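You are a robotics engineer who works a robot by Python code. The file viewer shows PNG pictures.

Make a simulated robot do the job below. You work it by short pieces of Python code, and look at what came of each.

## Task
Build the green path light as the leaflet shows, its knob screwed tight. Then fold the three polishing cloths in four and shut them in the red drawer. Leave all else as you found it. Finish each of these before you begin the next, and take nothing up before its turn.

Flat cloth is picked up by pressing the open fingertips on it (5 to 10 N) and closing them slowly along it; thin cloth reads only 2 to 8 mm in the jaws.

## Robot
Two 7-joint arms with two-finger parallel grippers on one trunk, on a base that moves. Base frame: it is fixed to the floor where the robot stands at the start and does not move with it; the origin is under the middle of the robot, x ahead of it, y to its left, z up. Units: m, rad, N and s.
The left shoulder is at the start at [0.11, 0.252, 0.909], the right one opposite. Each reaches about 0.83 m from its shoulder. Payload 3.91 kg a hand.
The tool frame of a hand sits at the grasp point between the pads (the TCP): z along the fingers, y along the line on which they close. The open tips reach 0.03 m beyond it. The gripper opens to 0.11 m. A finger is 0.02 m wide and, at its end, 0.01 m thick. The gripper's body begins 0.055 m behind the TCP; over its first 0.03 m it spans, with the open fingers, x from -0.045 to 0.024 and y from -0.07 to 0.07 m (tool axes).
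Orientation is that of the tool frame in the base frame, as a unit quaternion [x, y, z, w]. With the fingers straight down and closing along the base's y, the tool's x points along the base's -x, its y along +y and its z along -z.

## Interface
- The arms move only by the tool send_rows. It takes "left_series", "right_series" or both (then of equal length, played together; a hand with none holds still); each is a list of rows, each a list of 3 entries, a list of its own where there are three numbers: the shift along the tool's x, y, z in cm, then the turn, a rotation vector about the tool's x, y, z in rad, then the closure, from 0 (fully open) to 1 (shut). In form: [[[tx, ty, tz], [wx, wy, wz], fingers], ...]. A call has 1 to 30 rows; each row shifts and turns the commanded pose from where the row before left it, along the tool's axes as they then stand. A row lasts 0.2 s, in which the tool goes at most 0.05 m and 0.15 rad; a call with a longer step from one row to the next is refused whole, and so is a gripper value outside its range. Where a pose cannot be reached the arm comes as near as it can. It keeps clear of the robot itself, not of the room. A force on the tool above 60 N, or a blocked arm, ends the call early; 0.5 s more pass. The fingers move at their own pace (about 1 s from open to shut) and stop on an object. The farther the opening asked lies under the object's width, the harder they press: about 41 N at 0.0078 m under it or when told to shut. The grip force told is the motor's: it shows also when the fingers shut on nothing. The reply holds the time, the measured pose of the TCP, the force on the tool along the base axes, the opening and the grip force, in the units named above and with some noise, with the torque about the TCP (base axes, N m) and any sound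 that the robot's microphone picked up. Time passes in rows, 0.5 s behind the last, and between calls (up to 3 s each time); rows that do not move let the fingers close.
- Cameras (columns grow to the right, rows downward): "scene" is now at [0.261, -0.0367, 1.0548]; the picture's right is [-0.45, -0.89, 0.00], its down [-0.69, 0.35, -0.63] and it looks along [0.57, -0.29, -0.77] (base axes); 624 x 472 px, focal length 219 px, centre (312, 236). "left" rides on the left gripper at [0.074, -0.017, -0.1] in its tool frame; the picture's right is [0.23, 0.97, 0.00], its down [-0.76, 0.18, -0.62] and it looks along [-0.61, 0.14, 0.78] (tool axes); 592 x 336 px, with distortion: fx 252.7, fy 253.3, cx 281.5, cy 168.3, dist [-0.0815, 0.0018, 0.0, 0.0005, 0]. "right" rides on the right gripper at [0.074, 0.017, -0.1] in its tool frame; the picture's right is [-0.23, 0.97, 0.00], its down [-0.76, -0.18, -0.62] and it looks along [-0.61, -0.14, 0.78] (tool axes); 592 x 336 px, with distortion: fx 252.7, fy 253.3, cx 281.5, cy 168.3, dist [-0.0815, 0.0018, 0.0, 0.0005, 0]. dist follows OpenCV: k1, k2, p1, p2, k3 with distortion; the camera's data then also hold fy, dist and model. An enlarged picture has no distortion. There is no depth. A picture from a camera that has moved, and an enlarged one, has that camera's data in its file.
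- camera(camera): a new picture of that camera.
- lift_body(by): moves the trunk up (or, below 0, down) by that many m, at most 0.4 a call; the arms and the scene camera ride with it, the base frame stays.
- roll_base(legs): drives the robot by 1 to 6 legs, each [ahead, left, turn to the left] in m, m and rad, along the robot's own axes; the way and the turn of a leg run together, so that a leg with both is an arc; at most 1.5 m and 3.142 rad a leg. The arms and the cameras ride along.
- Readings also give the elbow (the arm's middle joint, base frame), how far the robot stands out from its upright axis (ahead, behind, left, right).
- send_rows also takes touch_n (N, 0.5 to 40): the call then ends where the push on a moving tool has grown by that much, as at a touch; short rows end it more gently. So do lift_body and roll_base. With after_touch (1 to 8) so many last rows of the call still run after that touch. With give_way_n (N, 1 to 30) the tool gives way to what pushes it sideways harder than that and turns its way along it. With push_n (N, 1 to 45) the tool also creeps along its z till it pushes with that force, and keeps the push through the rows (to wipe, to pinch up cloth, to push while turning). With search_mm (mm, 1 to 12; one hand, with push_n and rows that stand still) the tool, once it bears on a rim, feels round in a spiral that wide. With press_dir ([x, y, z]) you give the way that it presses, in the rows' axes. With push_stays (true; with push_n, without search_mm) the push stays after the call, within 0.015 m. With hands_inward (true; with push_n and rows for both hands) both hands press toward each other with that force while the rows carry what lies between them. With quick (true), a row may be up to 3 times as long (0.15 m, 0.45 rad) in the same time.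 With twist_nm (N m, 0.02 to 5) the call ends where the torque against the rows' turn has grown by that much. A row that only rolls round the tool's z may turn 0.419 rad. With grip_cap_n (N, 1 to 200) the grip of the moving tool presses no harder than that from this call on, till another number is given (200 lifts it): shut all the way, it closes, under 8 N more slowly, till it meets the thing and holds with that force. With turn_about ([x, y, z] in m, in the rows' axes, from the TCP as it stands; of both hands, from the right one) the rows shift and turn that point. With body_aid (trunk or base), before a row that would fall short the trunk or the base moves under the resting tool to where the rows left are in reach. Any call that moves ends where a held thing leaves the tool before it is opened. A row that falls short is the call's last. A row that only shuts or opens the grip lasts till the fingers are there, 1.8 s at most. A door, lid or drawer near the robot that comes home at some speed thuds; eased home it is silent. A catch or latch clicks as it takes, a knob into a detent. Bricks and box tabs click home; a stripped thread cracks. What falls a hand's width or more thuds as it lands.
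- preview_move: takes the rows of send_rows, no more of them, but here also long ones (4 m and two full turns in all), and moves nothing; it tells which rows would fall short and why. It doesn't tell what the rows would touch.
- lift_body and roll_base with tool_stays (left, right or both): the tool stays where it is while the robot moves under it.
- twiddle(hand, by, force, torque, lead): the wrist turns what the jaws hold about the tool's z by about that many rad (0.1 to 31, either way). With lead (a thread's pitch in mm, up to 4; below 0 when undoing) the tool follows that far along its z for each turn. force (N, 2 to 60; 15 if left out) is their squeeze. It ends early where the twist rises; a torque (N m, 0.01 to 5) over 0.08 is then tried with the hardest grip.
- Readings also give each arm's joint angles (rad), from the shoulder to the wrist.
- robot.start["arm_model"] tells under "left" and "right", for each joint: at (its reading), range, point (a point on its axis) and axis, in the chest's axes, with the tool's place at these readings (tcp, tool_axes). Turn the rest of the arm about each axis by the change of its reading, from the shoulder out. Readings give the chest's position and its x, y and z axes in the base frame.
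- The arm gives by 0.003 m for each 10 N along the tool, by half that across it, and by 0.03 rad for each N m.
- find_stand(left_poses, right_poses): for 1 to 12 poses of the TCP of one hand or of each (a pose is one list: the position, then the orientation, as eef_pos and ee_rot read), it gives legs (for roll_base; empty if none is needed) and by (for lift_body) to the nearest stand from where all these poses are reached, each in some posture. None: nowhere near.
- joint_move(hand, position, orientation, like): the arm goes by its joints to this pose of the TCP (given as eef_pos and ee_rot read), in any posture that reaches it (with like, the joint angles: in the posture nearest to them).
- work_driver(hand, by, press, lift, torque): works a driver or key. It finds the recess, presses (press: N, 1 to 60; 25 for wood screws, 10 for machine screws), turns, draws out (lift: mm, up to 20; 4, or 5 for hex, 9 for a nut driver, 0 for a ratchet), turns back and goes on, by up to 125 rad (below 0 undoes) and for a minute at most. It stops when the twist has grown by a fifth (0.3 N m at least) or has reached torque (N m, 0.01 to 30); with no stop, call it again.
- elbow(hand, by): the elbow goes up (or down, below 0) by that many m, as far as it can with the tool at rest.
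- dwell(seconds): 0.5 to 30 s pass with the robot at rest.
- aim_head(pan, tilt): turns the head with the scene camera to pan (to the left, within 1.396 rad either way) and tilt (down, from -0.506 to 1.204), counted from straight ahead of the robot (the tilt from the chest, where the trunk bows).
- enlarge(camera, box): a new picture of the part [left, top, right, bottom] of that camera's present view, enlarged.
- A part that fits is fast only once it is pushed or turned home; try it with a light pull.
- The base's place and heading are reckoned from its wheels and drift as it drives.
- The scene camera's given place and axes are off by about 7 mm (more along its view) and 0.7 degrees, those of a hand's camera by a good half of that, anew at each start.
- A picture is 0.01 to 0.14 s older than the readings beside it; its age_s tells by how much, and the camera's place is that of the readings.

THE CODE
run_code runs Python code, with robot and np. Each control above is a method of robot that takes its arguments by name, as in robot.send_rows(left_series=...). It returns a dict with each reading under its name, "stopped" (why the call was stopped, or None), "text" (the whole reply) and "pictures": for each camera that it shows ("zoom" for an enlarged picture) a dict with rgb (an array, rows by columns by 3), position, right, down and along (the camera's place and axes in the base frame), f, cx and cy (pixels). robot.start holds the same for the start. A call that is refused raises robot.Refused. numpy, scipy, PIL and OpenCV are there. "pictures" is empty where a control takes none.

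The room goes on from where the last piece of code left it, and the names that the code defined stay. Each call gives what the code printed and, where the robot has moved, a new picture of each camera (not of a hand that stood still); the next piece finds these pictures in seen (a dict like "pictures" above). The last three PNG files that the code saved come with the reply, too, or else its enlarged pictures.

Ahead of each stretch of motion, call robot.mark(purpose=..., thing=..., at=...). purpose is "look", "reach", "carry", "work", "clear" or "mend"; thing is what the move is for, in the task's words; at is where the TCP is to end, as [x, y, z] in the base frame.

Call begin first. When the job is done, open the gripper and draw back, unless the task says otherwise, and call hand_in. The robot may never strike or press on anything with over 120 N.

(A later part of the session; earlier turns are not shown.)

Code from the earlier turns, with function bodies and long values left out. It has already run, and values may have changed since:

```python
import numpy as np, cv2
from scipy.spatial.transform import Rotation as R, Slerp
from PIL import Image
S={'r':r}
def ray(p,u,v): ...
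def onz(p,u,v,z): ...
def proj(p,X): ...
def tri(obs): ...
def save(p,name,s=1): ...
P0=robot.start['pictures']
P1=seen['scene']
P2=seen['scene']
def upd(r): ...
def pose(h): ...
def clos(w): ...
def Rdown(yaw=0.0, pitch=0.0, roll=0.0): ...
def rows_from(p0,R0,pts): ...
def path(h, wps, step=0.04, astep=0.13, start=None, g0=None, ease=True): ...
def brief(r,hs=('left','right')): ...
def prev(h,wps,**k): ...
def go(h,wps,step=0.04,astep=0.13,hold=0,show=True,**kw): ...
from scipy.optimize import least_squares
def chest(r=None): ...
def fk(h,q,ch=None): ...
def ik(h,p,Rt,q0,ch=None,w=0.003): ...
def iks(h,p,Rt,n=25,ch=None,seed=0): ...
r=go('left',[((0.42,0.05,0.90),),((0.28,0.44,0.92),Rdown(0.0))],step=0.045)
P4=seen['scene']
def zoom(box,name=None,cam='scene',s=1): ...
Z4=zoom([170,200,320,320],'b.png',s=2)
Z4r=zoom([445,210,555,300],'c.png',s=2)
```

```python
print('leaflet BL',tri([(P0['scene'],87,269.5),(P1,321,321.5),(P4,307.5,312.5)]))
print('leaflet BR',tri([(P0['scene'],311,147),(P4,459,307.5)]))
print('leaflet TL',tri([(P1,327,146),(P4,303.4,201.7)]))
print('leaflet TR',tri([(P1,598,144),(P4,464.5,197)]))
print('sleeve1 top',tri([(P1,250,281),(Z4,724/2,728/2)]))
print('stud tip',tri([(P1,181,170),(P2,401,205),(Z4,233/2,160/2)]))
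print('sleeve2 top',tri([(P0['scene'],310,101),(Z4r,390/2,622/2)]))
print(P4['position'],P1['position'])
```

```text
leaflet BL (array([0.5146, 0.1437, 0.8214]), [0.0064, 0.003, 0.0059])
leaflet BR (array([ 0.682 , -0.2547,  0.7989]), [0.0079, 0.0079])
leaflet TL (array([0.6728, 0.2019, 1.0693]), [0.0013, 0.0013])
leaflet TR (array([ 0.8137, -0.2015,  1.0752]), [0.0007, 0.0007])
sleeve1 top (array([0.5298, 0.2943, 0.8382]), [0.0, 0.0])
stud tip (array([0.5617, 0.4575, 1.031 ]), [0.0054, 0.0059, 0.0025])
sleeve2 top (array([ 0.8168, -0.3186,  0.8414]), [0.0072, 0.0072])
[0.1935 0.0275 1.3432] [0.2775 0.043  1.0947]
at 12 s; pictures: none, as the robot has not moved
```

```python
from scipy.ndimage import map_coordinates, gaussian_filter
def circ(c,rad,n=72,a0=0,a1=2*np.pi,N=None):
    a=np.linspace(a0,a1,n); P=np.stack([np.cos(a),np.sin(a),0*a],1)*rad
    if N is not None:
        N=np.array(N)/np.linalg.norm(N); v=np.cross([0,0,1],N); s=np.linalg.norm(v)
        if s>1e-9: P=R.from_rotvec(v/s*np.arctan2(s,N[2])).apply(P)
    return np.array(c)+P
def fitc(p,pts,z=None,rad=None,s=2):
    pts=np.array(pts,float)/s
    if s!=1: pts=pts+0.5/s-0.5
    def one(z):
        X=np.array([onz(p,u,v,z) for u,v in pts]); A=np.c_[2*X[:,:2],np.ones(len(X))]
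        k=np.linalg.lstsq(A,(X[:,:2]**2).sum(1),rcond=None)[0]; rr=np.sqrt(k[2]+k[0]**2+k[1]**2)
        return np.array([k[0],k[1],z]),rr,np.std(np.linalg.norm(X[:,:2]-k[:2],axis=1))
    if z is not None: return one(z)
    cz=p['position'][2]; c,rr,e=one(cz-0.2); return one(cz-0.2*rad/rr)
def draw(p,curves,name,s=2,pts=None):
    im=np.array(Image.fromarray(p['rgb']).resize((p['rgb'].shape[1]*s,p['rgb'].shape[0]*s),Image.LANCZOS))
    for C in curves:
        uv=(proj(p,C)+0.5)*s-0.5
        cv2.polylines(im,[np.round(uv*16).astype(np.int32)],False,(255,0,0),1,cv2.LINE_AA,4)
    for X in (pts or []):
        u,v=(proj(p,X)[0]+0.5)*s-0.5; cv2.drawMarker(im,(int(round(u)),int(round(v))),(255,0,255),cv2.MARKER_CROSS,14,1)
    Image.fromarray(im).save(name)
ZT=0.795
print('sleeve1 bottom',fitc(Z4,[(662,835),(690,856),(730,861),(780,842),(812,805)],ZT))
for z in (0.83,0.835,0.84): print('sleeve1 top',fitc(Z4,[(644,745),(670,695),(740,667),(795,685),(803,715),(770,772),(700,794),(660,780)],z),fitc(Z4,[(676,738),(700,702),(740,690),(771,716),(750,755),(710,766)],z))
print('sleeve2 bottom',fitc(Z4r,[(228,690),(260,738),(320,773),(380,786),(425,776)],ZT))
for z in (0.83,0.835,0.84): print('sleeve2 top',fitc(Z4r,[(279,585),(330,555),(420,575),(485,620),(503,660),(450,693),(370,675),(300,630)],z))
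print('base bottom',fitc(Z4,[(235,730),(290,762),(360,772),(450,750),(540,692),(600,612)],ZT))
print('large',fitc(Z4,[(853,213),(880,160),(960,122),(1040,116),(880,262),(940,291),(1010,299),(1080,288)],ZT+0.002))
print('medium',fitc(Z4,[(510,212),(540,165),(690,128),(745,150),(760,185),(720,238),(610,267),(540,255)],ZT+0.002))
print('cap',fitc(Z4,[(788,540),(815,480),(985,460),(1018,520),(980,582),(890,611),(815,587)],ZT+0.002))
for z in (0.82,0.825,0.83,0.835):
  print(z,'large hub',fitc(Z4,[(958,160),(985,137),(1020,131),(1055,142),(1063,160),(1040,182),(1005,187),(970,178)],z),'med hub',fitc(Z4,[(574,160),(600,134),(640,125),(680,146),(660,172),(615,181)],z),'cap hub',fitc(Z4,[(831,485),(860,446),(905,434),(950,450),(963,478),(935,517),(885,527),(845,512)],z))
```

```text
sleeve1 bottom (array([0.5335, 0.2988, 0.795 ]), np.float64(0.030456558593293343), np.float64(7.13719350268294e-05))
sleeve1 top (array([0.5355, 0.2986, 0.83  ]), np.float64(0.028866695868740563), np.float64(0.0006836173293852024)) (array([0.5356, 0.2989, 0.83  ]), np.float64(0.01711326945474655), np.float64(0.0003759227810733104))
sleeve1 top (array([0.5322, 0.296 , 0.835 ]), np.float64(0.028585453703225537), np.float64(0.0006769569890754611)) (array([0.5323, 0.2962, 0.835 ]), np.float64(0.016946538458496176), np.float64(0.0003722602442350922))
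sleeve1 top (array([0.5289, 0.2934, 0.84  ]), np.float64(0.028304211537708623), np.float64(0.0006702966487658099)) (array([0.529 , 0.2936, 0.84  ]), np.float64(0.016779807462239938), np.float64(0.0003685977073968605))
sleeve2 bottom (array([ 0.8214, -0.3293,  0.795 ]), np.float64(0.028424203418830504), np.float64(0.00012206644944261868))
sleeve2 top (array([ 0.8301, -0.3338,  0.83  ]), np.float64(0.02953880456733326), np.float64(0.00021277848895438615))
sleeve2 top (array([ 0.8239, -0.3303,  0.835 ]), np.float64(0.029251014187691216), np.float64(0.00021070543274867654))
sleeve2 top (array([ 0.8177, -0.3268,  0.84  ]), np.float64(0.028963223808031603), np.float64(0.0002086323765429403))
base bottom (array([0.5708, 0.4695, 0.795 ]), np.float64(0.07673250243479997), np.float64(0.0008995191842785263))
large (array([0.9335, 0.3385, 0.797 ]), np.float64(0.09040208462388555), np.float64(0.0004018293805149629))
medium (array([0.8763, 0.5442, 0.797 ]), np.float64(0.06948517149445793), np.float64(0.0007999590919658464))
cap (array([0.6822, 0.295 , 0.797 ]), np.float64(0.05125942043639721), np.float64(0.0005512857028669531))
0.82 large hub (array([0.9397, 0.3419, 0.82  ]), np.float64(0.028755126676118237), np.float64(0.0005062387983561462)) med hub (array([0.8816, 0.5483, 0.82  ]), np.float64(0.02884537900743001), np.float64(0.0004803355155704544)) cap hub (array([0.6848, 0.2971, 0.82  ]), np.float64(0.028897514647944225), np.float64(0.000454211963469758))
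0.825 large hub (array([0.9325, 0.3389, 0.825 ]), np.float64(0.02848032615359857), np.float64(0.0005014008893504615)) med hub (array([0.8751, 0.5434, 0.825 ]), np.float64(0.028569715981719528), np.float64(0.0004757451532275606)) cap hub (array([0.6801, 0.2945, 0.825 ]), np.float64(0.02862135338411155), np.float64(0.00044987125280968965))
0.83 large hub (array([0.9254, 0.3359, 0.83  ]), np.float64(0.028205525631071836), np.float64(0.0004965629803447457)) med hub (array([0.8685, 0.5384, 0.83  ]), np.float64(0.02829405295606865), np.float64(0.00047115479088443503)) cap hub (array([0.6754, 0.2919, 0.83  ]), np.float64(0.028345192120278865), np.float64(0.00044553054214961906))
0.835 large hub (array([0.9183, 0.3329, 0.835 ]), np.float64(0.0279307251085654), np.float64(0.0004917250713391061)) med hub (array([0.8619, 0.5334, 0.835 ]), np.float64(0.028018389930359277), np.float64(0.00046656442854148283)) cap hub (array([0.6707, 0.2893, 0.835 ]), np.float64(0.02806903085643134), np.float64(0.00044118983148953134))
at 12 s; pictures: none, as the robot has not moved
```

```python
def Rt(yaw,tilt): # fingers point toward yaw, tilted from the vertical; camera on top
    return R.from_euler('z',yaw)*R.from_euler('y',-tilt)*R.from_euler('z',np.pi)*R.from_quat([0,1,0,0])
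def chat(x,y,th,cz=None):
    if cz is None: cz=S['r']['chest position'][2]
    f=(cz-0.9217)/(1.1658-0.9217); cx=0.0945+(0.0407-0.0945)*f; pit=0.711+(0.432-0.711)*f
    Rz=R.from_euler('z',th); return np.array([x,y,0])+Rz.apply([cx,0,cz]),(Rz*R.from_euler('y',pit)).as_matrix()
T60=np.radians(60)
print(S['r']['right_joint angles'],S['r']['left_joint angles'])
def show(h,p,Rr,ch,n=14,k=6):
    print(h,p)
    for o in iks(h,p,Rr,n=n,ch=ch)[:k]: print('  ',round(o[0],2),o[1].round(2),o[2].round(2))
show('right',(0.822,-0.329,0.825),Rt(0.5,T60),chat(0.13,-0.05,0))
show('right',(0.57,0.47,1.06),Rt(0.9,T60),chat(0.03,0.45,0.137))
show('right',(0.57,0.47,0.87),Rt(0.9,T60),chat(0.03,0.45,0.137))
show('left',(0.57,0.47,1.06),Rt(-0.3,T60),chat(0.03,0.35,0.137))
show('left',(0.57,0.47,0.87),Rt(-0.3,T60),chat(0.03,0.35,0.137))
```

```text
[-0.182, 2.014, 0.262, 1.981, 1.782, -1.079, 0.548] [2.222, 1.82, -1.943, 2.375, -1.717, 1.503, -2.571]
right (0.822, -0.329, 0.825)
   1.07 [ 1.48  0.79 -1.46  1.25 -1.79  0.17 -0.06] [ 0.41 -0.52  1.03]
   1.04 [ 1.34  0.76 -1.21  1.25 -1.82  0.27 -0.17] [ 0.4  -0.51  1.01]
   1.02 [ 1.29  0.75 -1.12  1.25 -1.84  0.31 -0.21] [ 0.4  -0.51  1.  ]
   0.87 [ 1.06  0.6  -0.63  1.25 -1.99  0.55 -0.41] [ 0.38 -0.47  0.94]
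   0.82 [ 1.02  0.54 -0.51  1.25 -2.04  0.62 -0.47] [ 0.37 -0.46  0.93]
   0.81 [ 1.01  0.52 -0.46  1.25 -2.06  0.64 -0.49] [ 0.37 -0.46  0.93]
right (0.57, 0.47, 1.06)
   0.41 [ 1.79  0.75 -1.34  2.1  -2.32  0.87  0.77] [0.41 0.04 1.11]
   0.41 [ 1.45  0.62 -0.93  2.1  -2.33  1.1   0.51] [0.4  0.07 1.02]
   0.41 [ 1.58  0.68 -1.08  2.1  -2.32  1.01  0.62] [0.4  0.06 1.06]
   0.41 [ 1.59  0.69 -1.1   2.1  -2.32  1.    0.62] [0.4  0.05 1.06]
   0.41 [ 1.27  0.48 -0.7   2.1  -2.38  1.26  0.35] [0.38 0.11 0.97]
   0.41 [ 1.14  0.3  -0.5   2.1  -2.45  1.42  0.17] [0.36 0.16 0.93]
right (0.57, 0.47, 0.87)
   0.28 [ 0.82  0.4  -0.66  1.92 -2.58  0.89  0.03] [0.28 0.12 0.88]
   0.28 [ 0.83  0.42 -0.68  1.92 -2.58  0.88  0.06] [0.28 0.11 0.88]
   0.26 [ 0.95  0.53 -0.85  1.92 -2.6   0.8   0.24] [0.31 0.08 0.91]
   0.26 [ 0.65  0.11 -0.36  1.92 -2.6   1.08 -0.33] [0.23 0.19 0.84]
   0.25 [ 0.64  0.07 -0.32  1.92 -2.61  1.1  -0.38] [0.22 0.21 0.84]
   0.24 [ 1.02  0.58 -0.95  1.92 -2.63  0.75  0.34] [0.32 0.07 0.93]
left (0.57, 0.47, 1.06)
   0.41 [ 2.08  0.61 -1.67  2.1   0.58 -1.09 -1.77] [0.32 0.81 1.18]
   0.41 [ 1.86  0.6  -1.43  2.1   0.56 -1.19 -1.95] [0.32 0.81 1.12]
   0.28 [ 1.88  0.61 -1.45  2.1  -2.58  1.18  1.21] [0.32 0.81 1.13]
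   0.24 [ 1.64  0.55 -1.18  2.1  -2.62  1.3   1.  ] [0.31 0.8  1.06]
   0.13 [ 1.08  0.06 -0.5   2.1   0.21 -1.59 -2.87] [0.27 0.64 0.91]
   0.1 [ 1.28  0.33 -0.76  2.1  -2.76  1.48  0.62] [0.3  0.73 0.96]
left (0.57, 0.47, 0.87)
   0.6 [ 1.22  0.54 -1.25  1.92  0.07 -0.98 -2.11] [0.25 0.78 0.95]
   0.6 [ 1.51  0.57 -1.6   1.92  0.06 -0.97 -1.79] [0.29 0.8  1.02]
   0.18 [ 0.74  0.2  -0.63  1.92  0.07 -1.03 -2.82] [0.17 0.67 0.85]
   0.15 [ 0.54 -0.26 -0.23  1.92  0.04 -1.06  2.84] [0.13 0.53 0.84]
   0.0 [ 0.51 -0.4  -0.12  1.92  0.03 -1.07  2.66] [0.13 0.48 0.86]
at 12 s; pictures: none, as the robot has not moved
```

```python
def jpath(h,q1,n=10):
    q0=np.array(S['r'][h+'_joint angles'])
    for t in np.linspace(0,1,n+1):
        p,Rr,pts=fk(h,q0+(q1-q0)*t); print(round(t,1),p.round(2),Rr.apply([0,0,1]).round(2),'wr',pts[5].round(2),'el',pts[3].round(2))
pp=np.array([0.58,-0.40,0.98]);Rp=Rt(0.5,T60)
for q0 in ([1.48,0.79,-1.46,1.8,-1.79,0.4,-0.06],S['r']['right_joint angles'],[0,2,0,1.9,1.5,-0.5,-2.5]):
    q,e,mg=ik('right',pp,Rp,np.array(q0)); print(q,e,mg)
q,e,mg=ik('right',pp,Rp,np.array([1.48,0.79,-1.46,1.8,-1.79,0.4,-0.06])); jpath('right',q); qR=q
```

```text
[ 1.5524  1.3748 -1.3067  1.7892 -1.488   0.3794 -0.2349] 9.761728897253614e-05 0.7241195985445883
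[-0.4657  1.9188  0.4626  1.788   2.8623 -0.0854  1.9354] 0.00010484666401922801 8.196394807313823e-08
[-0.3257  2.1022  0.1659  1.7893  1.2364  0.2056 -2.5779] 0.00010007740764184772 0.42407915651781636
0.0 [ 0.42 -0.43  0.93] [-0.    0.01 -1.  ] wr [ 0.42 -0.43  1.12] el [ 0.17 -0.55  1.26]
0.1 [ 0.46 -0.49  0.95] [ 0.29 -0.14 -0.95] wr [ 0.4  -0.47  1.13] el [ 0.14 -0.56  1.26]
0.2 [ 0.49 -0.54  0.98] [ 0.54 -0.24 -0.81] wr [ 0.39 -0.49  1.13] el [ 0.11 -0.57  1.25]
0.3 [ 0.52 -0.57  1.01] [ 0.73 -0.26 -0.63] wr [ 0.38 -0.52  1.13] el [ 0.09 -0.58  1.23]
0.4 [ 0.54 -0.57  1.03] [ 0.87 -0.21 -0.45] wr [ 0.37 -0.53  1.12] el [ 0.08 -0.58  1.21]
0.5 [ 0.55 -0.56  1.05] [ 0.95 -0.1  -0.3 ] wr [ 0.37 -0.54  1.1 ] el [ 0.08 -0.58  1.19]
0.6 [ 0.56 -0.53  1.05] [ 0.97  0.06 -0.22] wr [ 0.37 -0.54  1.09] el [ 0.08 -0.59  1.17]
0.7 [ 0.57 -0.49  1.04] [ 0.95  0.23 -0.2 ] wr [ 0.38 -0.53  1.08] el [ 0.09 -0.58  1.15]
0.8 [ 0.57 -0.45  1.03] [ 0.9   0.37 -0.25] wr [ 0.4  -0.52  1.07] el [ 0.1  -0.58  1.14]
0.9 [ 0.57 -0.42  1.  ] [ 0.82  0.44 -0.36] wr [ 0.42 -0.5   1.07] el [ 0.12 -0.58  1.13]
1.0 [ 0.58 -0.4   0.98] [ 0.76  0.41 -0.5 ] wr [ 0.44 -0.48  1.07] el [ 0.15 -0.57  1.13]
at 12 s; pictures: none, as the robot has not moved
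```

```python
robot.mark(purpose="reach", thing="first white sleeve", at=[0.822,-0.329,0.825])
r=upd(robot.joint_move(hand='right',position=pp.tolist(),orientation=Rp.as_quat().tolist(),like=qR.tolist())); brief(r,('right',)); print(r['right_joint angles'])
r=upd(robot.roll_base(legs=[[0.13,0,0]])); print(r['text'])
r=upd(robot.aim_head(pan=-0.2,tilt=0.6))
```

```text
right p [ 0.5801 -0.3998  0.9804] z [ 0.763  0.417 -0.495] y [ 0.479 -0.878 -0.002] F [0.2, 0.1, 0.0] T [-0.02, 0.01, -0.02] w 0.1101 gf 0.1 el [0.1439, -0.572, 1.118]
[1.44, 1.367, -1.176, 1.789, -1.508, 0.4, -0.23]
t: 19.6
left_eef_pos: [0.4113, 0.44, 0.9198]
left_ee_rot: [0.0, 1.0, -0.001, -0.004]
left_ft_force: [0.0, 0.1, 0.3]
left_ft_torque: [-0.01, -0.02, 0.0]
left_width: 0.1101
left_gripper_force: 0.0
left_joint angles: [2.222, 1.819, -1.943, 2.377, -1.717, 1.504, -2.567]
left_elbow: [0.138, 0.5822, 1.136]
right_eef_pos: [0.7114, -0.3998, 0.9796]
right_ee_rot: [0.84, 0.212, 0.484, -0.124]
right_ft_force: [0.0, 0.2, -0.1]
right_ft_torque: [-0.01, -0.02, -0.04]
right_width: 0.1101
right_gripper_force: 0.1
right_joint angles: [1.442, 1.367, -1.176, 1.789, -1.513, 0.407, -0.222]
right_elbow: [0.2752, -0.5719, 1.1182]
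trunk travel left (down, up): [-0.42, 0.094]
robot x, y, heading: [0.1319, 0.003, -0.002]
stands out: [0.64, 0.28, 0.65, 0.64]
chest position: [0.1719, 0.0002, 1.167]
chest axes: [[0.9087, -0.0004, -0.4175], [0.0005, 1.0, 0.0], [0.4175, -0.0002, 0.9087]]
head pan, tilt: [0.302, 0.648]
at 21 s; pictures: scene, right, left
```

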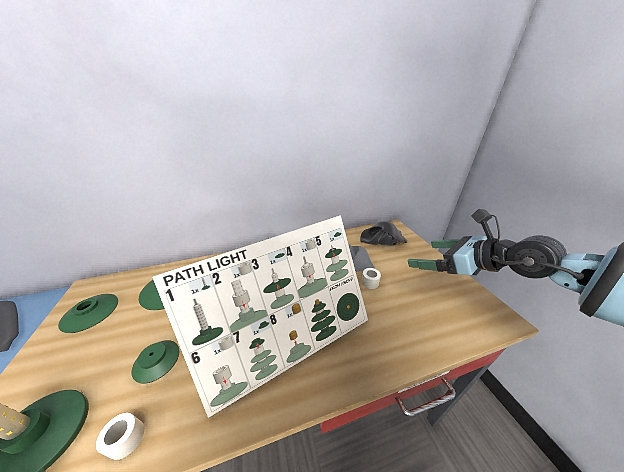

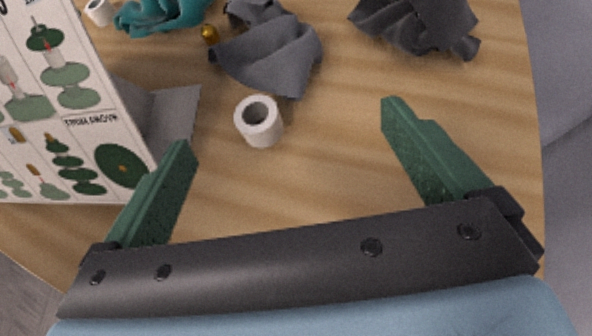

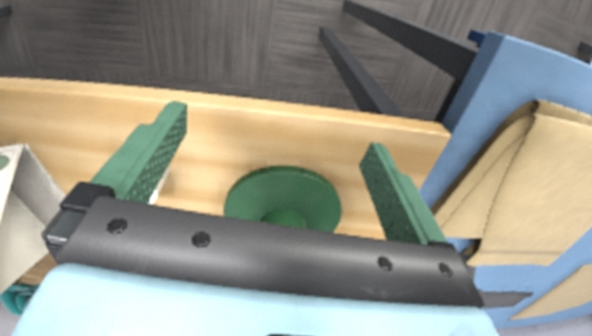

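```python
P5=seen['scene'];R5=seen['right'];L5=seen['left']
Zr5a=zoom([60,0,330,153],'a.png','right',2)
Zr5b=zoom([205,85,315,155],'b.png','right',2)
Z5=zoom([340,240,410,300],'c.png','scene',2)
print({k:(v if k!='rgb' else v.shape) for k,v in Zr5a.items()})
print(onz(R5,208,36,0.805),onz(R5,97,6,0.835),onz(R5,257,112,0.835))
```

```text
{'position': array([ 0.676 , -0.44  ,  1.0943]), 'right': array([ 0.3631, -0.9101, -0.1997]), 'down': array([-0.8947, -0.2807, -0.3475]), 'along': array([ 0.2602,  0.3049, -0.9161]), 'f': 478.9, 'cx': 488.1, 'cy': 363.5, 'age_s': 0.046, 'rgb': (335, 592, 3)}
[ 0.95   -0.1244  0.805 ] [0.9805 0.1876 0.835 ] [ 0.8104 -0.2955  0.835 ]
at 21 s; pictures: a.png, b.png, c.png
```

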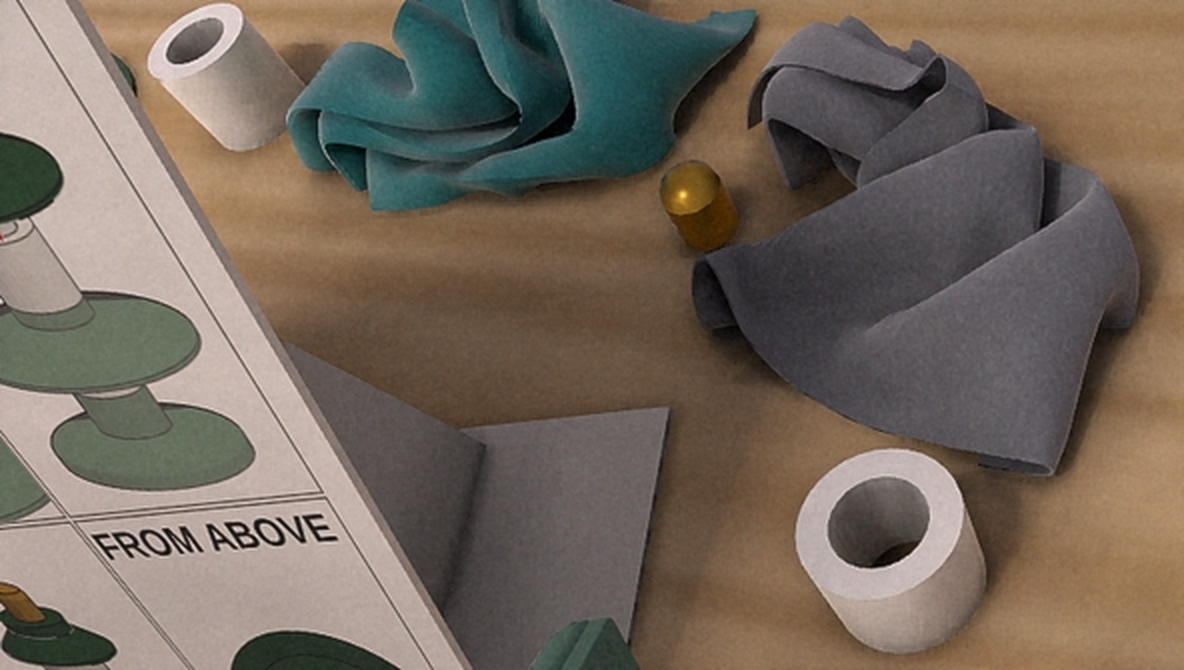

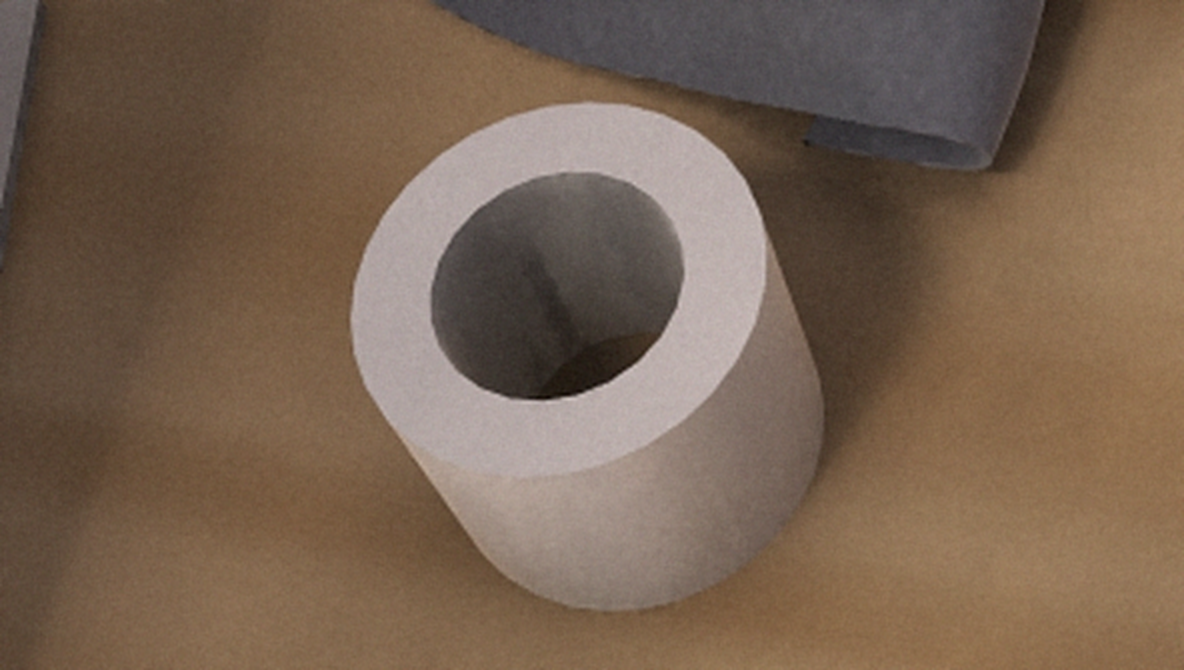

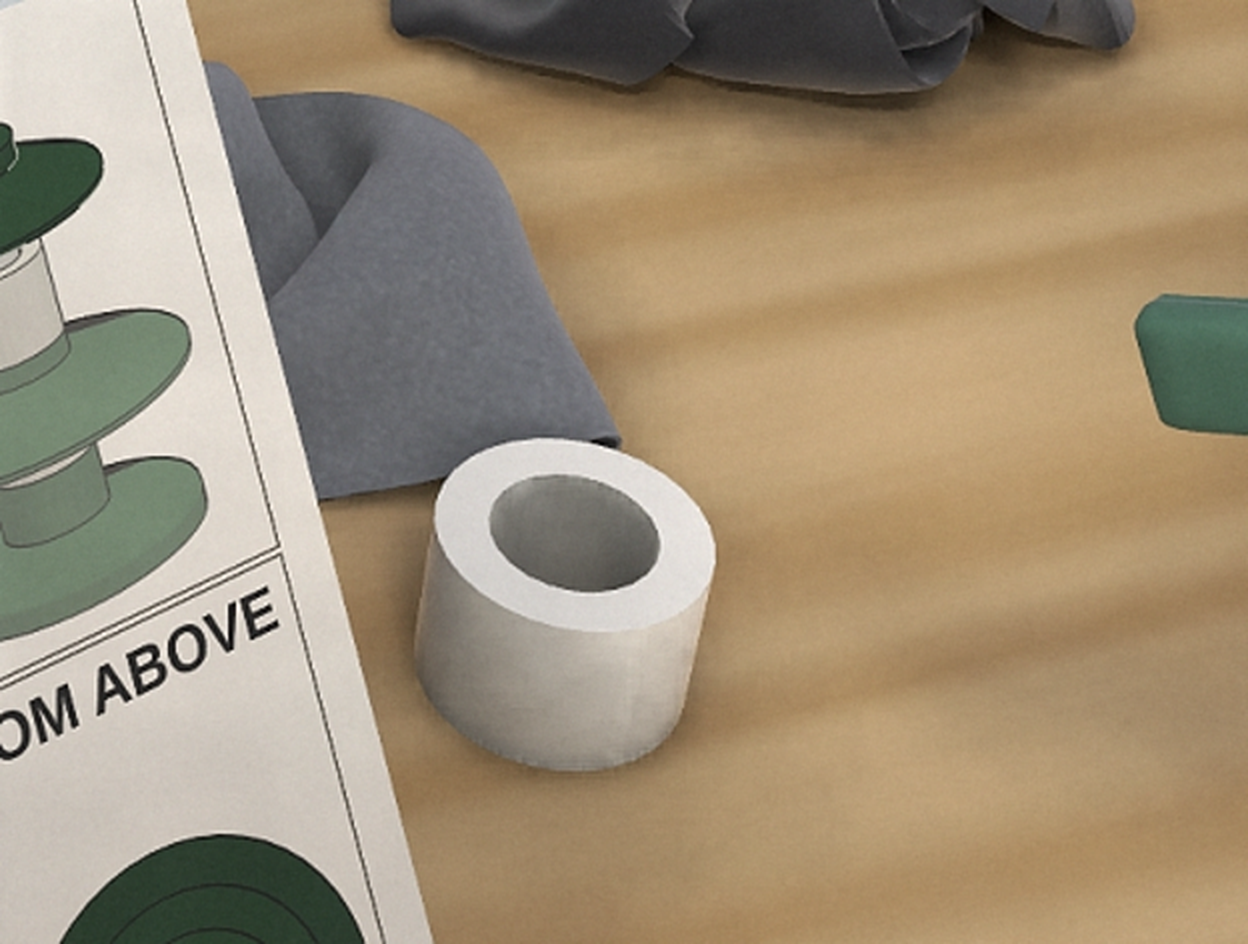

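```python
def edgefit(p,c,rad,free='xyr',a0=0,a1=2*np.pi,n=80,win=5,sign=0,it=4,sig=1.0,arcs=None):
    g=gaussian_filter(p['rgb'].astype(float),(sig,sig,0)); c=np.array(c,float)
    A=np.concatenate([np.linspace(a,b,n) for a,b in (arcs or [(a0,a1)])])
    U=np.stack([np.cos(A),np.sin(A),0*A],1)
    for k in range(it):
        uv=proj(p,c+U*rad); t=proj(p,c+R.from_euler('z',0.01).apply(U)*rad)-uv
        nr=np.stack([t[:,1],-t[:,0]],1); nr/=np.linalg.norm(nr,axis=1)[:,None]
        w=win if k<it-2 else max(2,win/2); s=np.arange(-w,w+0.01,0.25)
        Q=uv[:,None,:]+nr[:,None,:]*s[None,:,None]
        v=np.stack([map_coordinates(g[...,i],[Q[...,1],Q[...,0]],order=1,mode='nearest') for i in range(3)],-1)
        d=np.linalg.norm(np.gradient(v,axis=1),axis=2); j=d.argmax(1); E=Q[np.arange(len(A)),j]
        ok=(j>0)&(j<len(s)-1)&(E[:,0]>1)&(E[:,1]>1)&(E[:,0]<g.shape[1]-2)&(E[:,1]<g.shape[0]-2)
        def un(x):
            cc=c.copy(); rr=rad
            for ch_,val in zip(free,x):
                if ch_=='r': rr=rad+val
                else: cc['xyz'.index(ch_)]+=val
            return cc,rr
        def f(x):
            cc,rr=un(x); return ((proj(p,cc+U*rr)-E)*nr).sum(1)[ok]
        so=least_squares(f,np.zeros(len(free)),loss='cauchy',f_scale=0.7,x_scale=0.001); c,rad=un(so.x)
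    return c,rad,float(np.median(np.abs(so.fun)))
for z in (0.82,0.835):
    c,rr,_=fitc(Zr5b,[(352,320),(420,180),(590,102),(720,150),(766,260),(690,410),(520,476),(400,430)],z); print('R',edgefit(Zr5b,c,rr),edgefit(Zr5b,c,rr*0.6))
    c,rr,_=fitc(Z5,[(434,520),(470,460),(550,438),(660,470),(716,555),(680,615),(600,631),(490,595)],z); print('S',edgefit(Z5,c,rr),edgefit(Z5,c,rr*0.6))
print(tri([(Zr5b,558/2,287/2),(Z5,575/2,533/2)]),tri([(Zr5b,558/2,287/2),(Z4r,390/2,622/2)]))
print(Z5['position'],Z5['age_s'],R5['age_s'])
```

```text
R (array([ 0.8148, -0.2866,  0.82  ]), np.float64(0.030433970451013877), 0.24937729358734115) (array([ 0.8148, -0.2867,  0.82  ]), np.float64(0.01853585325536566), 0.2448448052272947)
S (array([ 0.8201, -0.3277,  0.82  ]), np.float64(0.029694903727010235), 0.2604609774897997) (array([ 0.8202, -0.3277,  0.82  ]), np.float64(0.01801717216217204), 0.2473655783085587)
R (array([ 0.8072, -0.295 ,  0.835 ]), np.float64(0.028769699366841102), 0.24937729374240297) (array([ 0.8072, -0.295 ,  0.835 ]), np.float64(0.017522226573568233), 0.24484480526867164)
S (array([ 0.8061, -0.3189,  0.835 ]), np.float64(0.02885065892808766), 0.2604609773747883) (array([ 0.8062, -0.3189,  0.835 ]), np.float64(0.017504932620296294), 0.24736557808901882)
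(array([ 0.7934, -0.3083,  0.8535]), [0.0038, 0.0038]) (array([ 0.792 , -0.3116,  0.8619]), [0.0013, 0.0013])
[ 0.3284 -0.019   1.3476] 0.045 0.046
at 21 s; pictures: none, as the robot has not moved
```

```python
for nm,uv in dict(plate=(668,408),clothcorner=(1052,474),clothedge=(870,428),knob=(708,232),sleeve3=(255,125)).items(): print(nm,onz(Zr5a,uv[0]/2,uv[1]/2,0.805))
print('BR',onz(P5,367.5,320,0.805),'TR',tri([(P5,341,215.5),(P4,464.5,197)]))
print('leaflet edge R', onz(R5,160,168,0.81),onz(R5,160,168,0.83))
w1=[((0.745,-0.375,0.915),Rt(0.85,T60),clos(0.09))]
prev('right',w1+[((0.805,-0.30,0.835),Rt(0.85,T60))])
```

```text
plate [ 0.8495 -0.1683  0.805 ]
clothcorner [ 0.8569 -0.3343  0.805 ]
clothedge [ 0.8599 -0.2583  0.805 ]
knob [ 0.9399 -0.1404  0.805 ]
sleeve3 [0.9663 0.1766 0.805 ]
BR [ 0.6649 -0.2472  0.805 ] TR (array([ 0.7342, -0.1698,  1.11  ]), [0.0016, 0.0016])
leaflet edge R [ 0.7049 -0.1786  0.81  ] [ 0.7029 -0.197   0.83  ]
every row is in reach
at 21 s; pictures: scene
```

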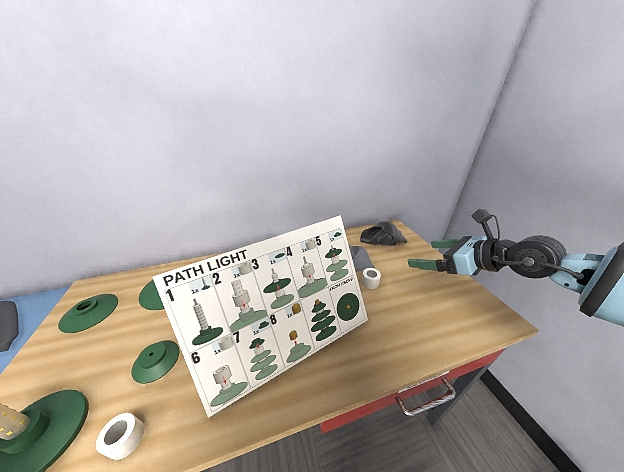

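```python
robot.mark(purpose="reach", thing="first white sleeve", at=[0.80,-0.305,0.84])
r=go('right',w1,step=0.03,astep=0.1)
R6=robot.camera(camera='right')['pictures']['right']
uv=proj(R6,[0.80,-0.305,0.845])[0]; print(uv)
Zr6=zoom([uv[0]-90,uv[1]-55,uv[0]+90,uv[1]+55],'a.png','right',2)
```

```text
right p [ 0.7452 -0.3753  0.9152] z [ 0.571  0.652 -0.499] y [ 0.752 -0.66  -0.001] F [0.4, 0.1, 0.2] T [-0.04, 0.04, 0.01] w 0.09 gf 0.0 el [0.334, -0.535, 1.0583]
  >> right joints allow a turn about the tool's z of: [5.061, -1.92]
[278.8806 101.5555]
at 22 s; pictures: scene, right, a.png
```

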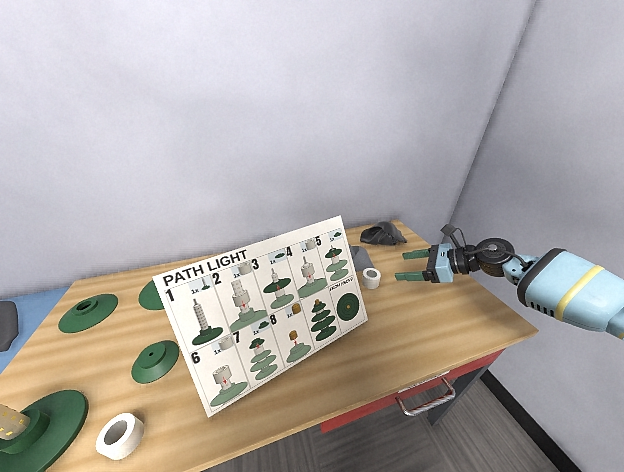

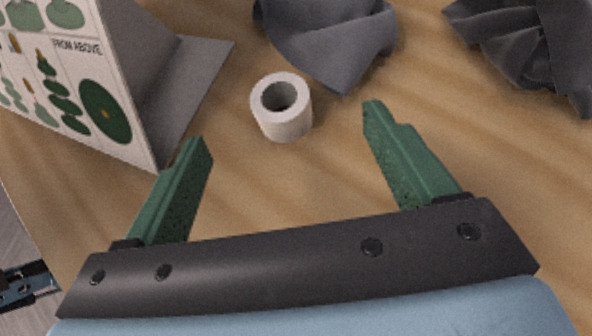

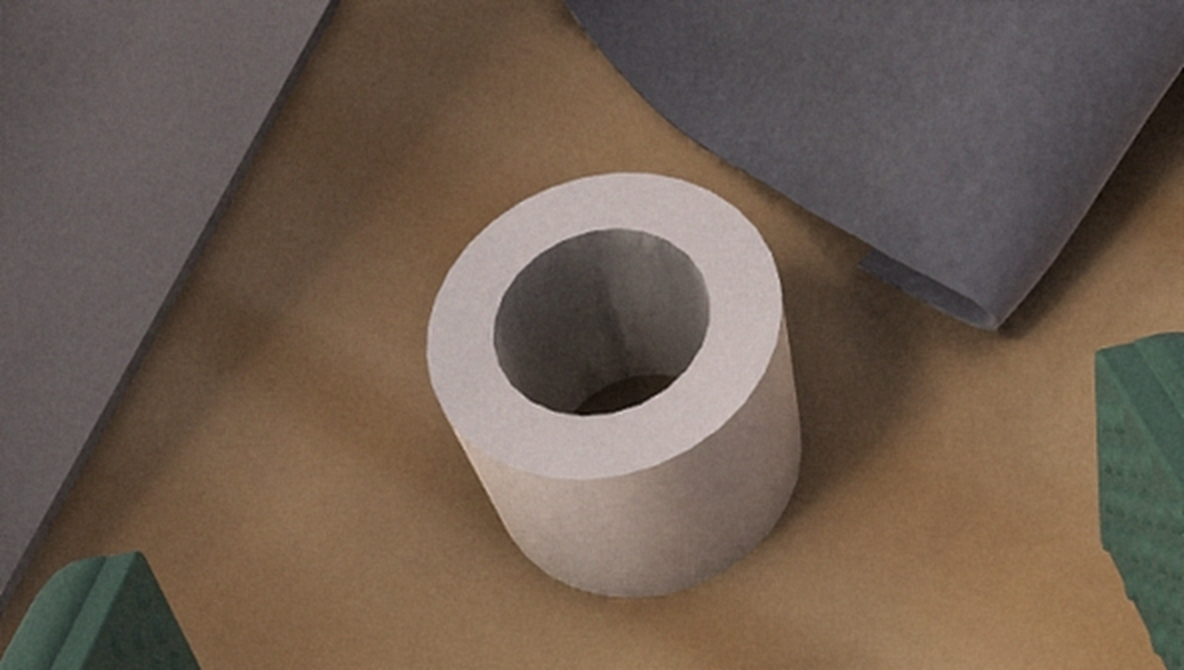

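```python
for z in (0.835,0.845,0.855):
    c,rr,_=fitc(Zr6,[(427,350),(480,232),(630,173),(740,210),(782,310),(720,425),(580,479),(465,440)],z); a=edgefit(Zr6,c,rr)
    c,rr,_=fitc(Zr5b,[(352,320),(420,180),(590,102),(720,150),(766,260),(690,410),(520,476),(400,430)],z); b=edgefit(Zr5b,c,rr)
    print(a,b)
print(tri([(Zr6,995/2,329/2),(Zr5b,988/2,168/2)]),tri([(R6,235,43),(Zr5a,668/2,408/2)]))
Zf=zoom([120,70,480,275],'a.png','right',2)
p,Rr=pose('right'); w=S['r']['right_width']/2
curves=[p+Rr.apply(np.array([[x,s*w,z] for x,z in [(-0.01,-0.02),(-0.01,0.03),(0.01,0.03),(0.01,-0.02)]])) for s in (-1,1)]
draw(Zf,curves,'a.png')
```

```text
(array([ 0.8081, -0.295 ,  0.835 ]), np.float64(0.02913451591617472), 0.24976732868908902) (array([ 0.8072, -0.295 ,  0.835 ]), np.float64(0.028769699366841102), 0.24937729374240297)
(array([ 0.8038, -0.3017,  0.845 ]), np.float64(0.027635055498463255), 0.24976732848155803) (array([ 0.8021, -0.3006,  0.845 ]), np.float64(0.027660185312065228), 0.24937729375456308)
(array([ 0.7996, -0.3085,  0.855 ]), np.float64(0.026135595080904662), 0.2497673285722628) (array([ 0.797 , -0.3062,  0.855 ]), np.float64(0.026550671349266593), 0.24937729365705585)
(array([ 0.8798, -0.321 ,  0.7686]), [0.0004, 0.0004]) (array([ 0.8523, -0.1646,  0.8016]), [0.0007, 0.0007])
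at 22 s; pictures: a.png
```

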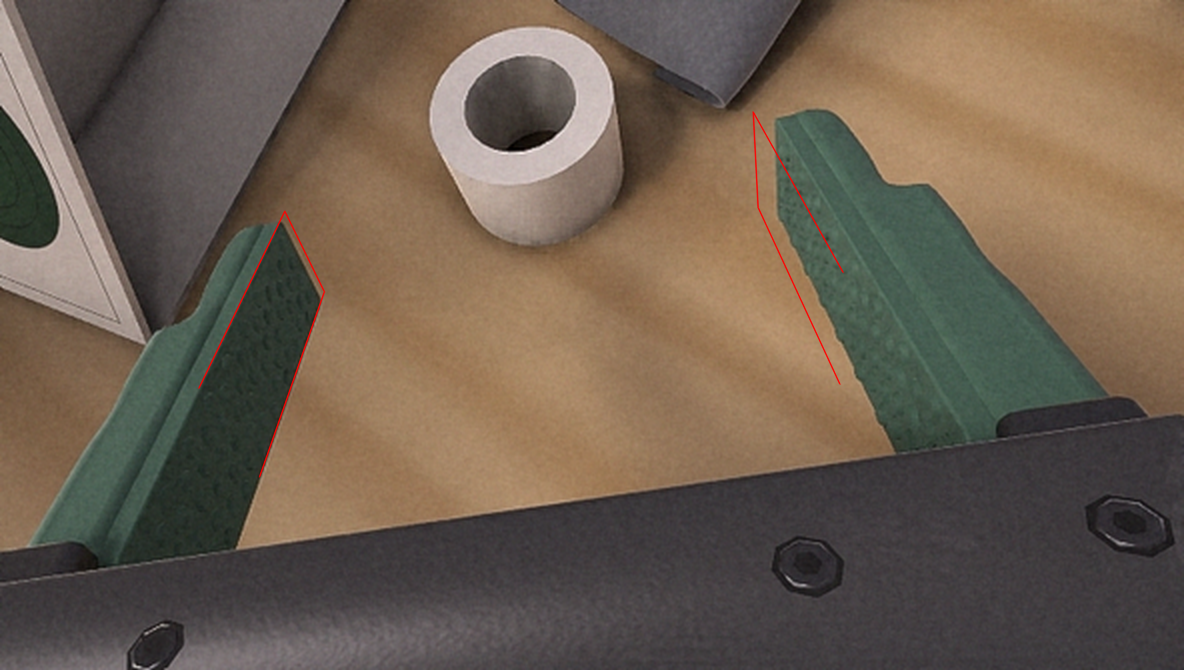

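```python
CAL={'left':np.zeros(6),'right':np.zeros(6),'scene':np.zeros(6)}
def cal(p,cam,x=None):
    x=CAL[cam] if x is None else x
    B=np.stack([p['right'],p['down'],p['along']],1); q=dict(p)
    q['position']=np.array(p['position'])+B@x[:3]; B2=B@R.from_rotvec(x[3:]).as_matrix()
    q['right'],q['down'],q['along']=B2.T; return q
def corners(h,w=None):
    p,Rr=pose(h); w=(w or S['r'][h+'_width'])/2
    return p+Rr.apply(np.array([[0.01,-w,0.03],[-0.01,-w,0.03],[0.01,w,0.03],[-0.01,w,0.03]]))
OBS={'right':[(Zf,corners('right'),np.array([(281,222),(322,297),(777,119),(779,214)])/2-0.25)],'left':[]}
def solvecal(cam,sp=0.0035,sr=0.006,spx=1.0):
    def f(x):
        return np.r_[np.concatenate([((proj(cal(p,cam,x),X)-uv)/spx).ravel() for p,X,uv in OBS[cam]]),x[:3]/sp,x[3:]/sr]
    s=least_squares(f,np.zeros(6),x_scale=0.003); CAL[cam]=s.x; print(cam,s.x,s.fun[:-6].round(1))
solvecal('right')
for z in (0.835,0.84,0.845):
    A=cal(Zr6,'right');B=cal(Zr5b,'right')
    c,rr,_=fitc(A,[(427,350),(480,232),(630,173),(740,210),(782,310),(720,425),(580,479),(465,440)],z); a=edgefit(A,c,rr)
    c,rr,_=fitc(B,[(352,320),(420,180),(590,102),(720,150),(766,260),(690,410),(520,476),(400,430)],z); b=edgefit(B,c,rr)
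    print(a,b)
for z in (0.795,0.80): print(fitc(A,[(520,548),(560,584),(630,597),(700,584),(765,540),(798,480)],z))
```

```text
right [-0.0018 -0.003   0.0069 -0.0029  0.0006 -0.0034] [ 0.4 -1.9  0.6  2.3 -0.7 -1.3 -0.3  1. ]
(array([ 0.8073, -0.2933,  0.835 ]), np.float64(0.028304703772110168), 0.24435120022777568) (array([ 0.8073, -0.2937,  0.835 ]), np.float64(0.028124579230298617), 0.24106884609141702)
(array([ 0.8052, -0.2966,  0.84  ]), np.float64(0.02755734818629245), 0.24435120036736838) (array([ 0.8048, -0.2965,  0.84  ]), np.float64(0.02757172897492848), 0.24106884612607163)
(array([ 0.8031, -0.3   ,  0.845 ]), np.float64(0.026809992600283192), 0.24435120026447457) (array([ 0.8023, -0.2993,  0.845 ]), np.float64(0.027018878719973334), 0.24106884612293458)
(array([ 0.807 , -0.2936,  0.795 ]), np.float64(0.02831191749355365), np.float64(0.000210447537692602))
(array([ 0.8052, -0.2964,  0.8   ]), np.float64(0.027694738973882305), np.float64(0.00020585993956137035))
at 22 s; pictures: none, as the robot has not moved
```

```python
ZT=0.80
Rg=Rt(0.85,T60); zt=Rg.apply([0,0,1])
G=np.array([0.805,-0.2965,0.828]); tcp=G-0.008*zt
r=go('right',[(tcp-0.045*zt+[0,0,0.005],Rg,clos(0.085),0.025),(tcp,Rg,None,0.015)],hold=1)
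r=go('right',[(None,None,1.0)],grip_cap_n=18,hold=1)
Zg=zoom([120,40,480,245],'a.png','right',2)
```

```text
right p [ 0.7999 -0.3015  0.8316] z [ 0.568  0.655 -0.498] y [ 0.755 -0.656 -0.004] F [0.0, -0.1, 0.5] T [-0.05, 0.04, 0.0] w 0.084 gf 0.0 el [0.396, -0.465, 1.005]
  >> right joints allow a turn about the tool's z of: [5.236, -1.745]
right p [ 0.8001 -0.301   0.8318] z [ 0.569  0.651 -0.503] y [ 0.753 -0.659 -0.   ] F [0.2, -0.2, 0.3] T [-0.01, 0.02, 0.03] w 0.054 gf 16.1 el [0.396, -0.4648, 1.006]
  >> right joints allow a turn about the tool's z of: [5.236, -1.745]
at 27 s; pictures: scene, right, a.png
```

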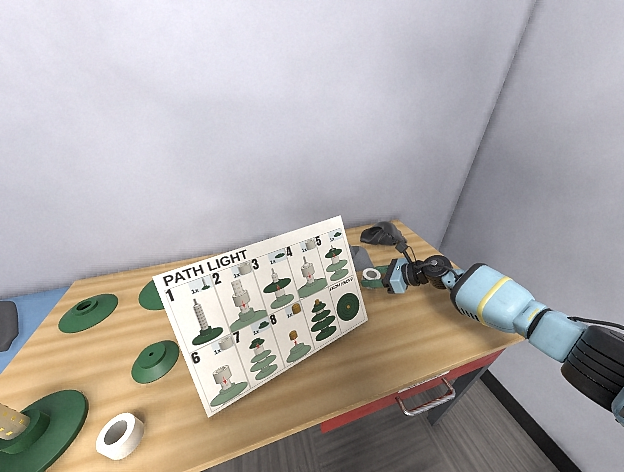

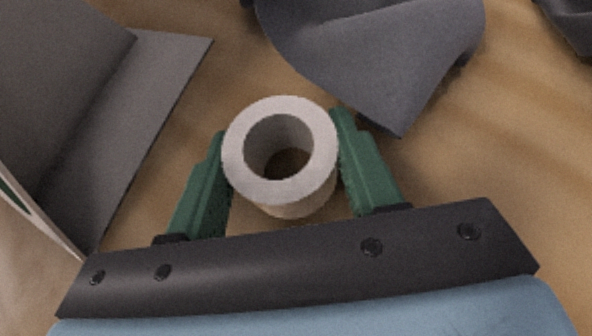

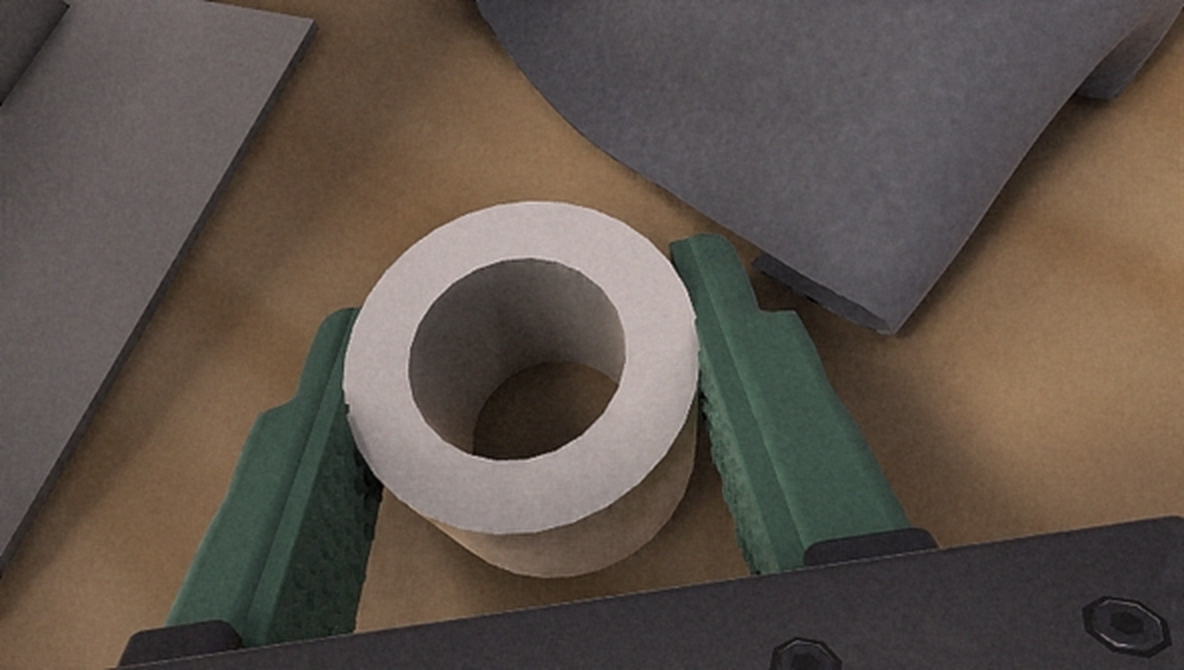

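```python
def rimfit(p,cam,c0,rad,N=None,free='xyz',**k):
    return edgefit(cal(p,cam),c0,rad,free=free,**k)
c,rr,e=rimfit(Zg,'right',[0.805,-0.2965,0.84],0.0275,win=12); print(c,rr,e, rimfit(Zg,'right',c,0.0167,free='xyr'))
p,Rr=pose('right'); print('in tool',Rr.inv().apply(c-p))
OBS['scene']=[(Z5,np.array([[0.805,-0.2965,0.84]]),proj(Z5,[0.8015,-0.316,0.84])),]
OBS['scene'][0]=(Z5,np.array([[0.805,-0.2965,0.84]]),proj(Z5,[0.8061,-0.3189,0.835]))
def track(h,seq,ch,q=None):
    q=np.array(S['r'][h+'_joint angles']) if q is None else q
    for p,Rr in seq:
        q,e,mg=ik(h,np.array(p),Rr,q,ch); pts=fk(h,q,ch)[2]; print(np.array(p),'e %.4f mg %.2f'%(e,mg),q.round(2),'el',pts[3].round(2),'wr',pts[5].round(2))
    return q
q=track('right',[((0.75,-0.35,0.93),Rg),((0.64,-0.30,1.0),Rt(0.9,T60)),((0.56,-0.10,1.06),Rt(1.0,T60))],chest())
q=track('right',[((0.48,0.20,1.06),Rt(1.0,T60)),((0.565,0.47,1.08),Rt(1.0,T60)),((0.565,0.47,0.87),Rt(1.0,T60))],chat(0.05,0.30,0),q)
```

```text
[ 0.8052 -0.2945  0.8386] 0.0275 0.23502200774113263 (array([ 0.8053, -0.2945,  0.8386]), np.float64(0.016748290114734124), 0.24629279784482283)
in tool [ 0.01   -0.0004  0.0037]
[ 0.75 -0.35  0.93] e 0.0000 mg 1.07 [ 1.35  1.08 -1.04  1.44 -1.03  0.68 -1.  ] el [ 0.34 -0.53  1.06] wr [ 0.64 -0.47  1.02]
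[ 0.64 -0.3   1.  ] e 0.0001 mg 0.51 [ 1.36  1.39 -1.06  2.   -1.18  0.54 -0.63] el [ 0.27 -0.57  1.12] wr [ 0.54 -0.43  1.09]
[ 0.56 -0.1   1.06] e 0.0002 mg 0.09 [ 1.42  0.98 -0.94  2.42 -2.04  0.9   0.39] el [ 0.37 -0.52  1.06] wr [ 0.47 -0.24  1.15]
[0.48 0.2  1.06] e 0.0000 mg 0.09 [ 1.42  0.98 -0.94  2.42 -2.04  0.9   0.4 ] el [ 0.29 -0.22  1.06] wr [0.39 0.06 1.15]
[0.565 0.47  1.08 ] e 0.0001 mg 0.49 [ 1.68  0.08 -1.17  1.72 -2.37  1.04  0.54] el [0.43 0.05 1.06] wr [0.48 0.33 1.17]
[0.565 0.47  0.87 ] e 0.0000 mg 0.18 [ 1.32  0.11 -1.33  1.53 -2.68  0.68  0.49] el [0.37 0.04 0.95] wr [0.48 0.33 0.96]
at 27 s; pictures: none, as the robot has not moved
```

```python
robot.mark(purpose="carry", thing="first white sleeve", at=[0.565,0.47,0.87])
r=go('right',[((0.79,-0.315,0.87),Rg,None,0.02),((0.74,-0.36,0.94),Rg),((0.62,-0.31,1.02),Rt(0.9,T60)),((0.56,-0.17,1.08),Rt(1.0,T60))],step=0.04)
r=upd(robot.roll_base(legs=[[-0.08,0.32,0]])); brief(r); print(r['robot x, y, heading'],r['chest position'])
r=upd(robot.aim_head(pan=0.3,tilt=0.6))
```

```text
right p [ 0.5596 -0.1698  1.08  ] z [ 0.472  0.727 -0.498] y [ 0.84  -0.543  0.004] F [0.1, -0.2, -0.5] T [-0.02, 0.02, 0.0] w 0.054 gf 16.5 el [0.3041, -0.564, 1.1239]
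  >> right joints allow a turn about the tool's z of: [2.793, -3.142]
left p [0.3318 0.7593 0.92  ] z [-0.006 -0.002 -1.   ] y [ 0.002  1.    -0.002] F [0.1, 0.0, 0.0] T [0.0, 0.01, -0.01] w 0.1101 gf 0.0 el [0.0601, 0.902, 1.1359]
right p [0.4791 0.149  1.0797] z [ 0.472  0.728 -0.497] y [ 0.84  -0.543  0.002] F [0.0, -0.1, -0.6] T [-0.02, 0.0, 0.0] w 0.054 gf 16.4 el [0.2218, -0.2441, 1.124]
[0.0514, 0.3225, 0.002] [0.0912, 0.3202, 1.167]
at 35 s; pictures: scene, right, left
```

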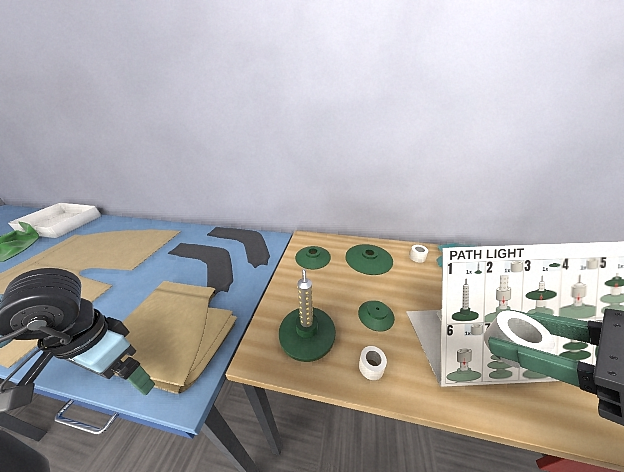

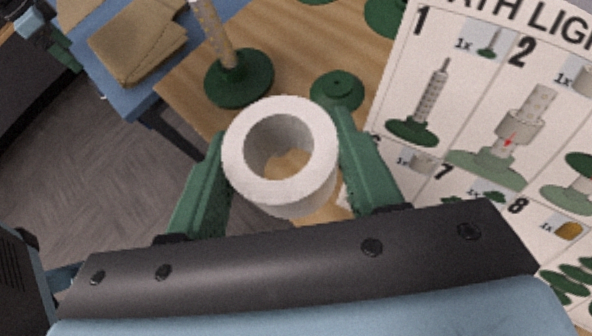

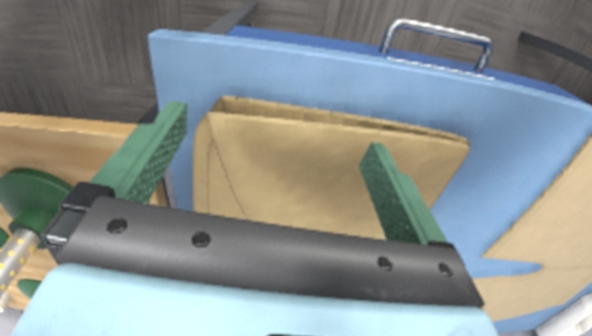

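```python
P7=seen['scene'];R7=seen['right'];L7=seen['left']
Z7=zoom([265,235,445,385],'a.png','scene',2)
Z7h=zoom([475,290,595,390],'b.png','scene',2)
Zr7=zoom([150,0,390,135],'c.png','right',2)
```

```text
at 35 s; pictures: a.png, b.png, c.png
```

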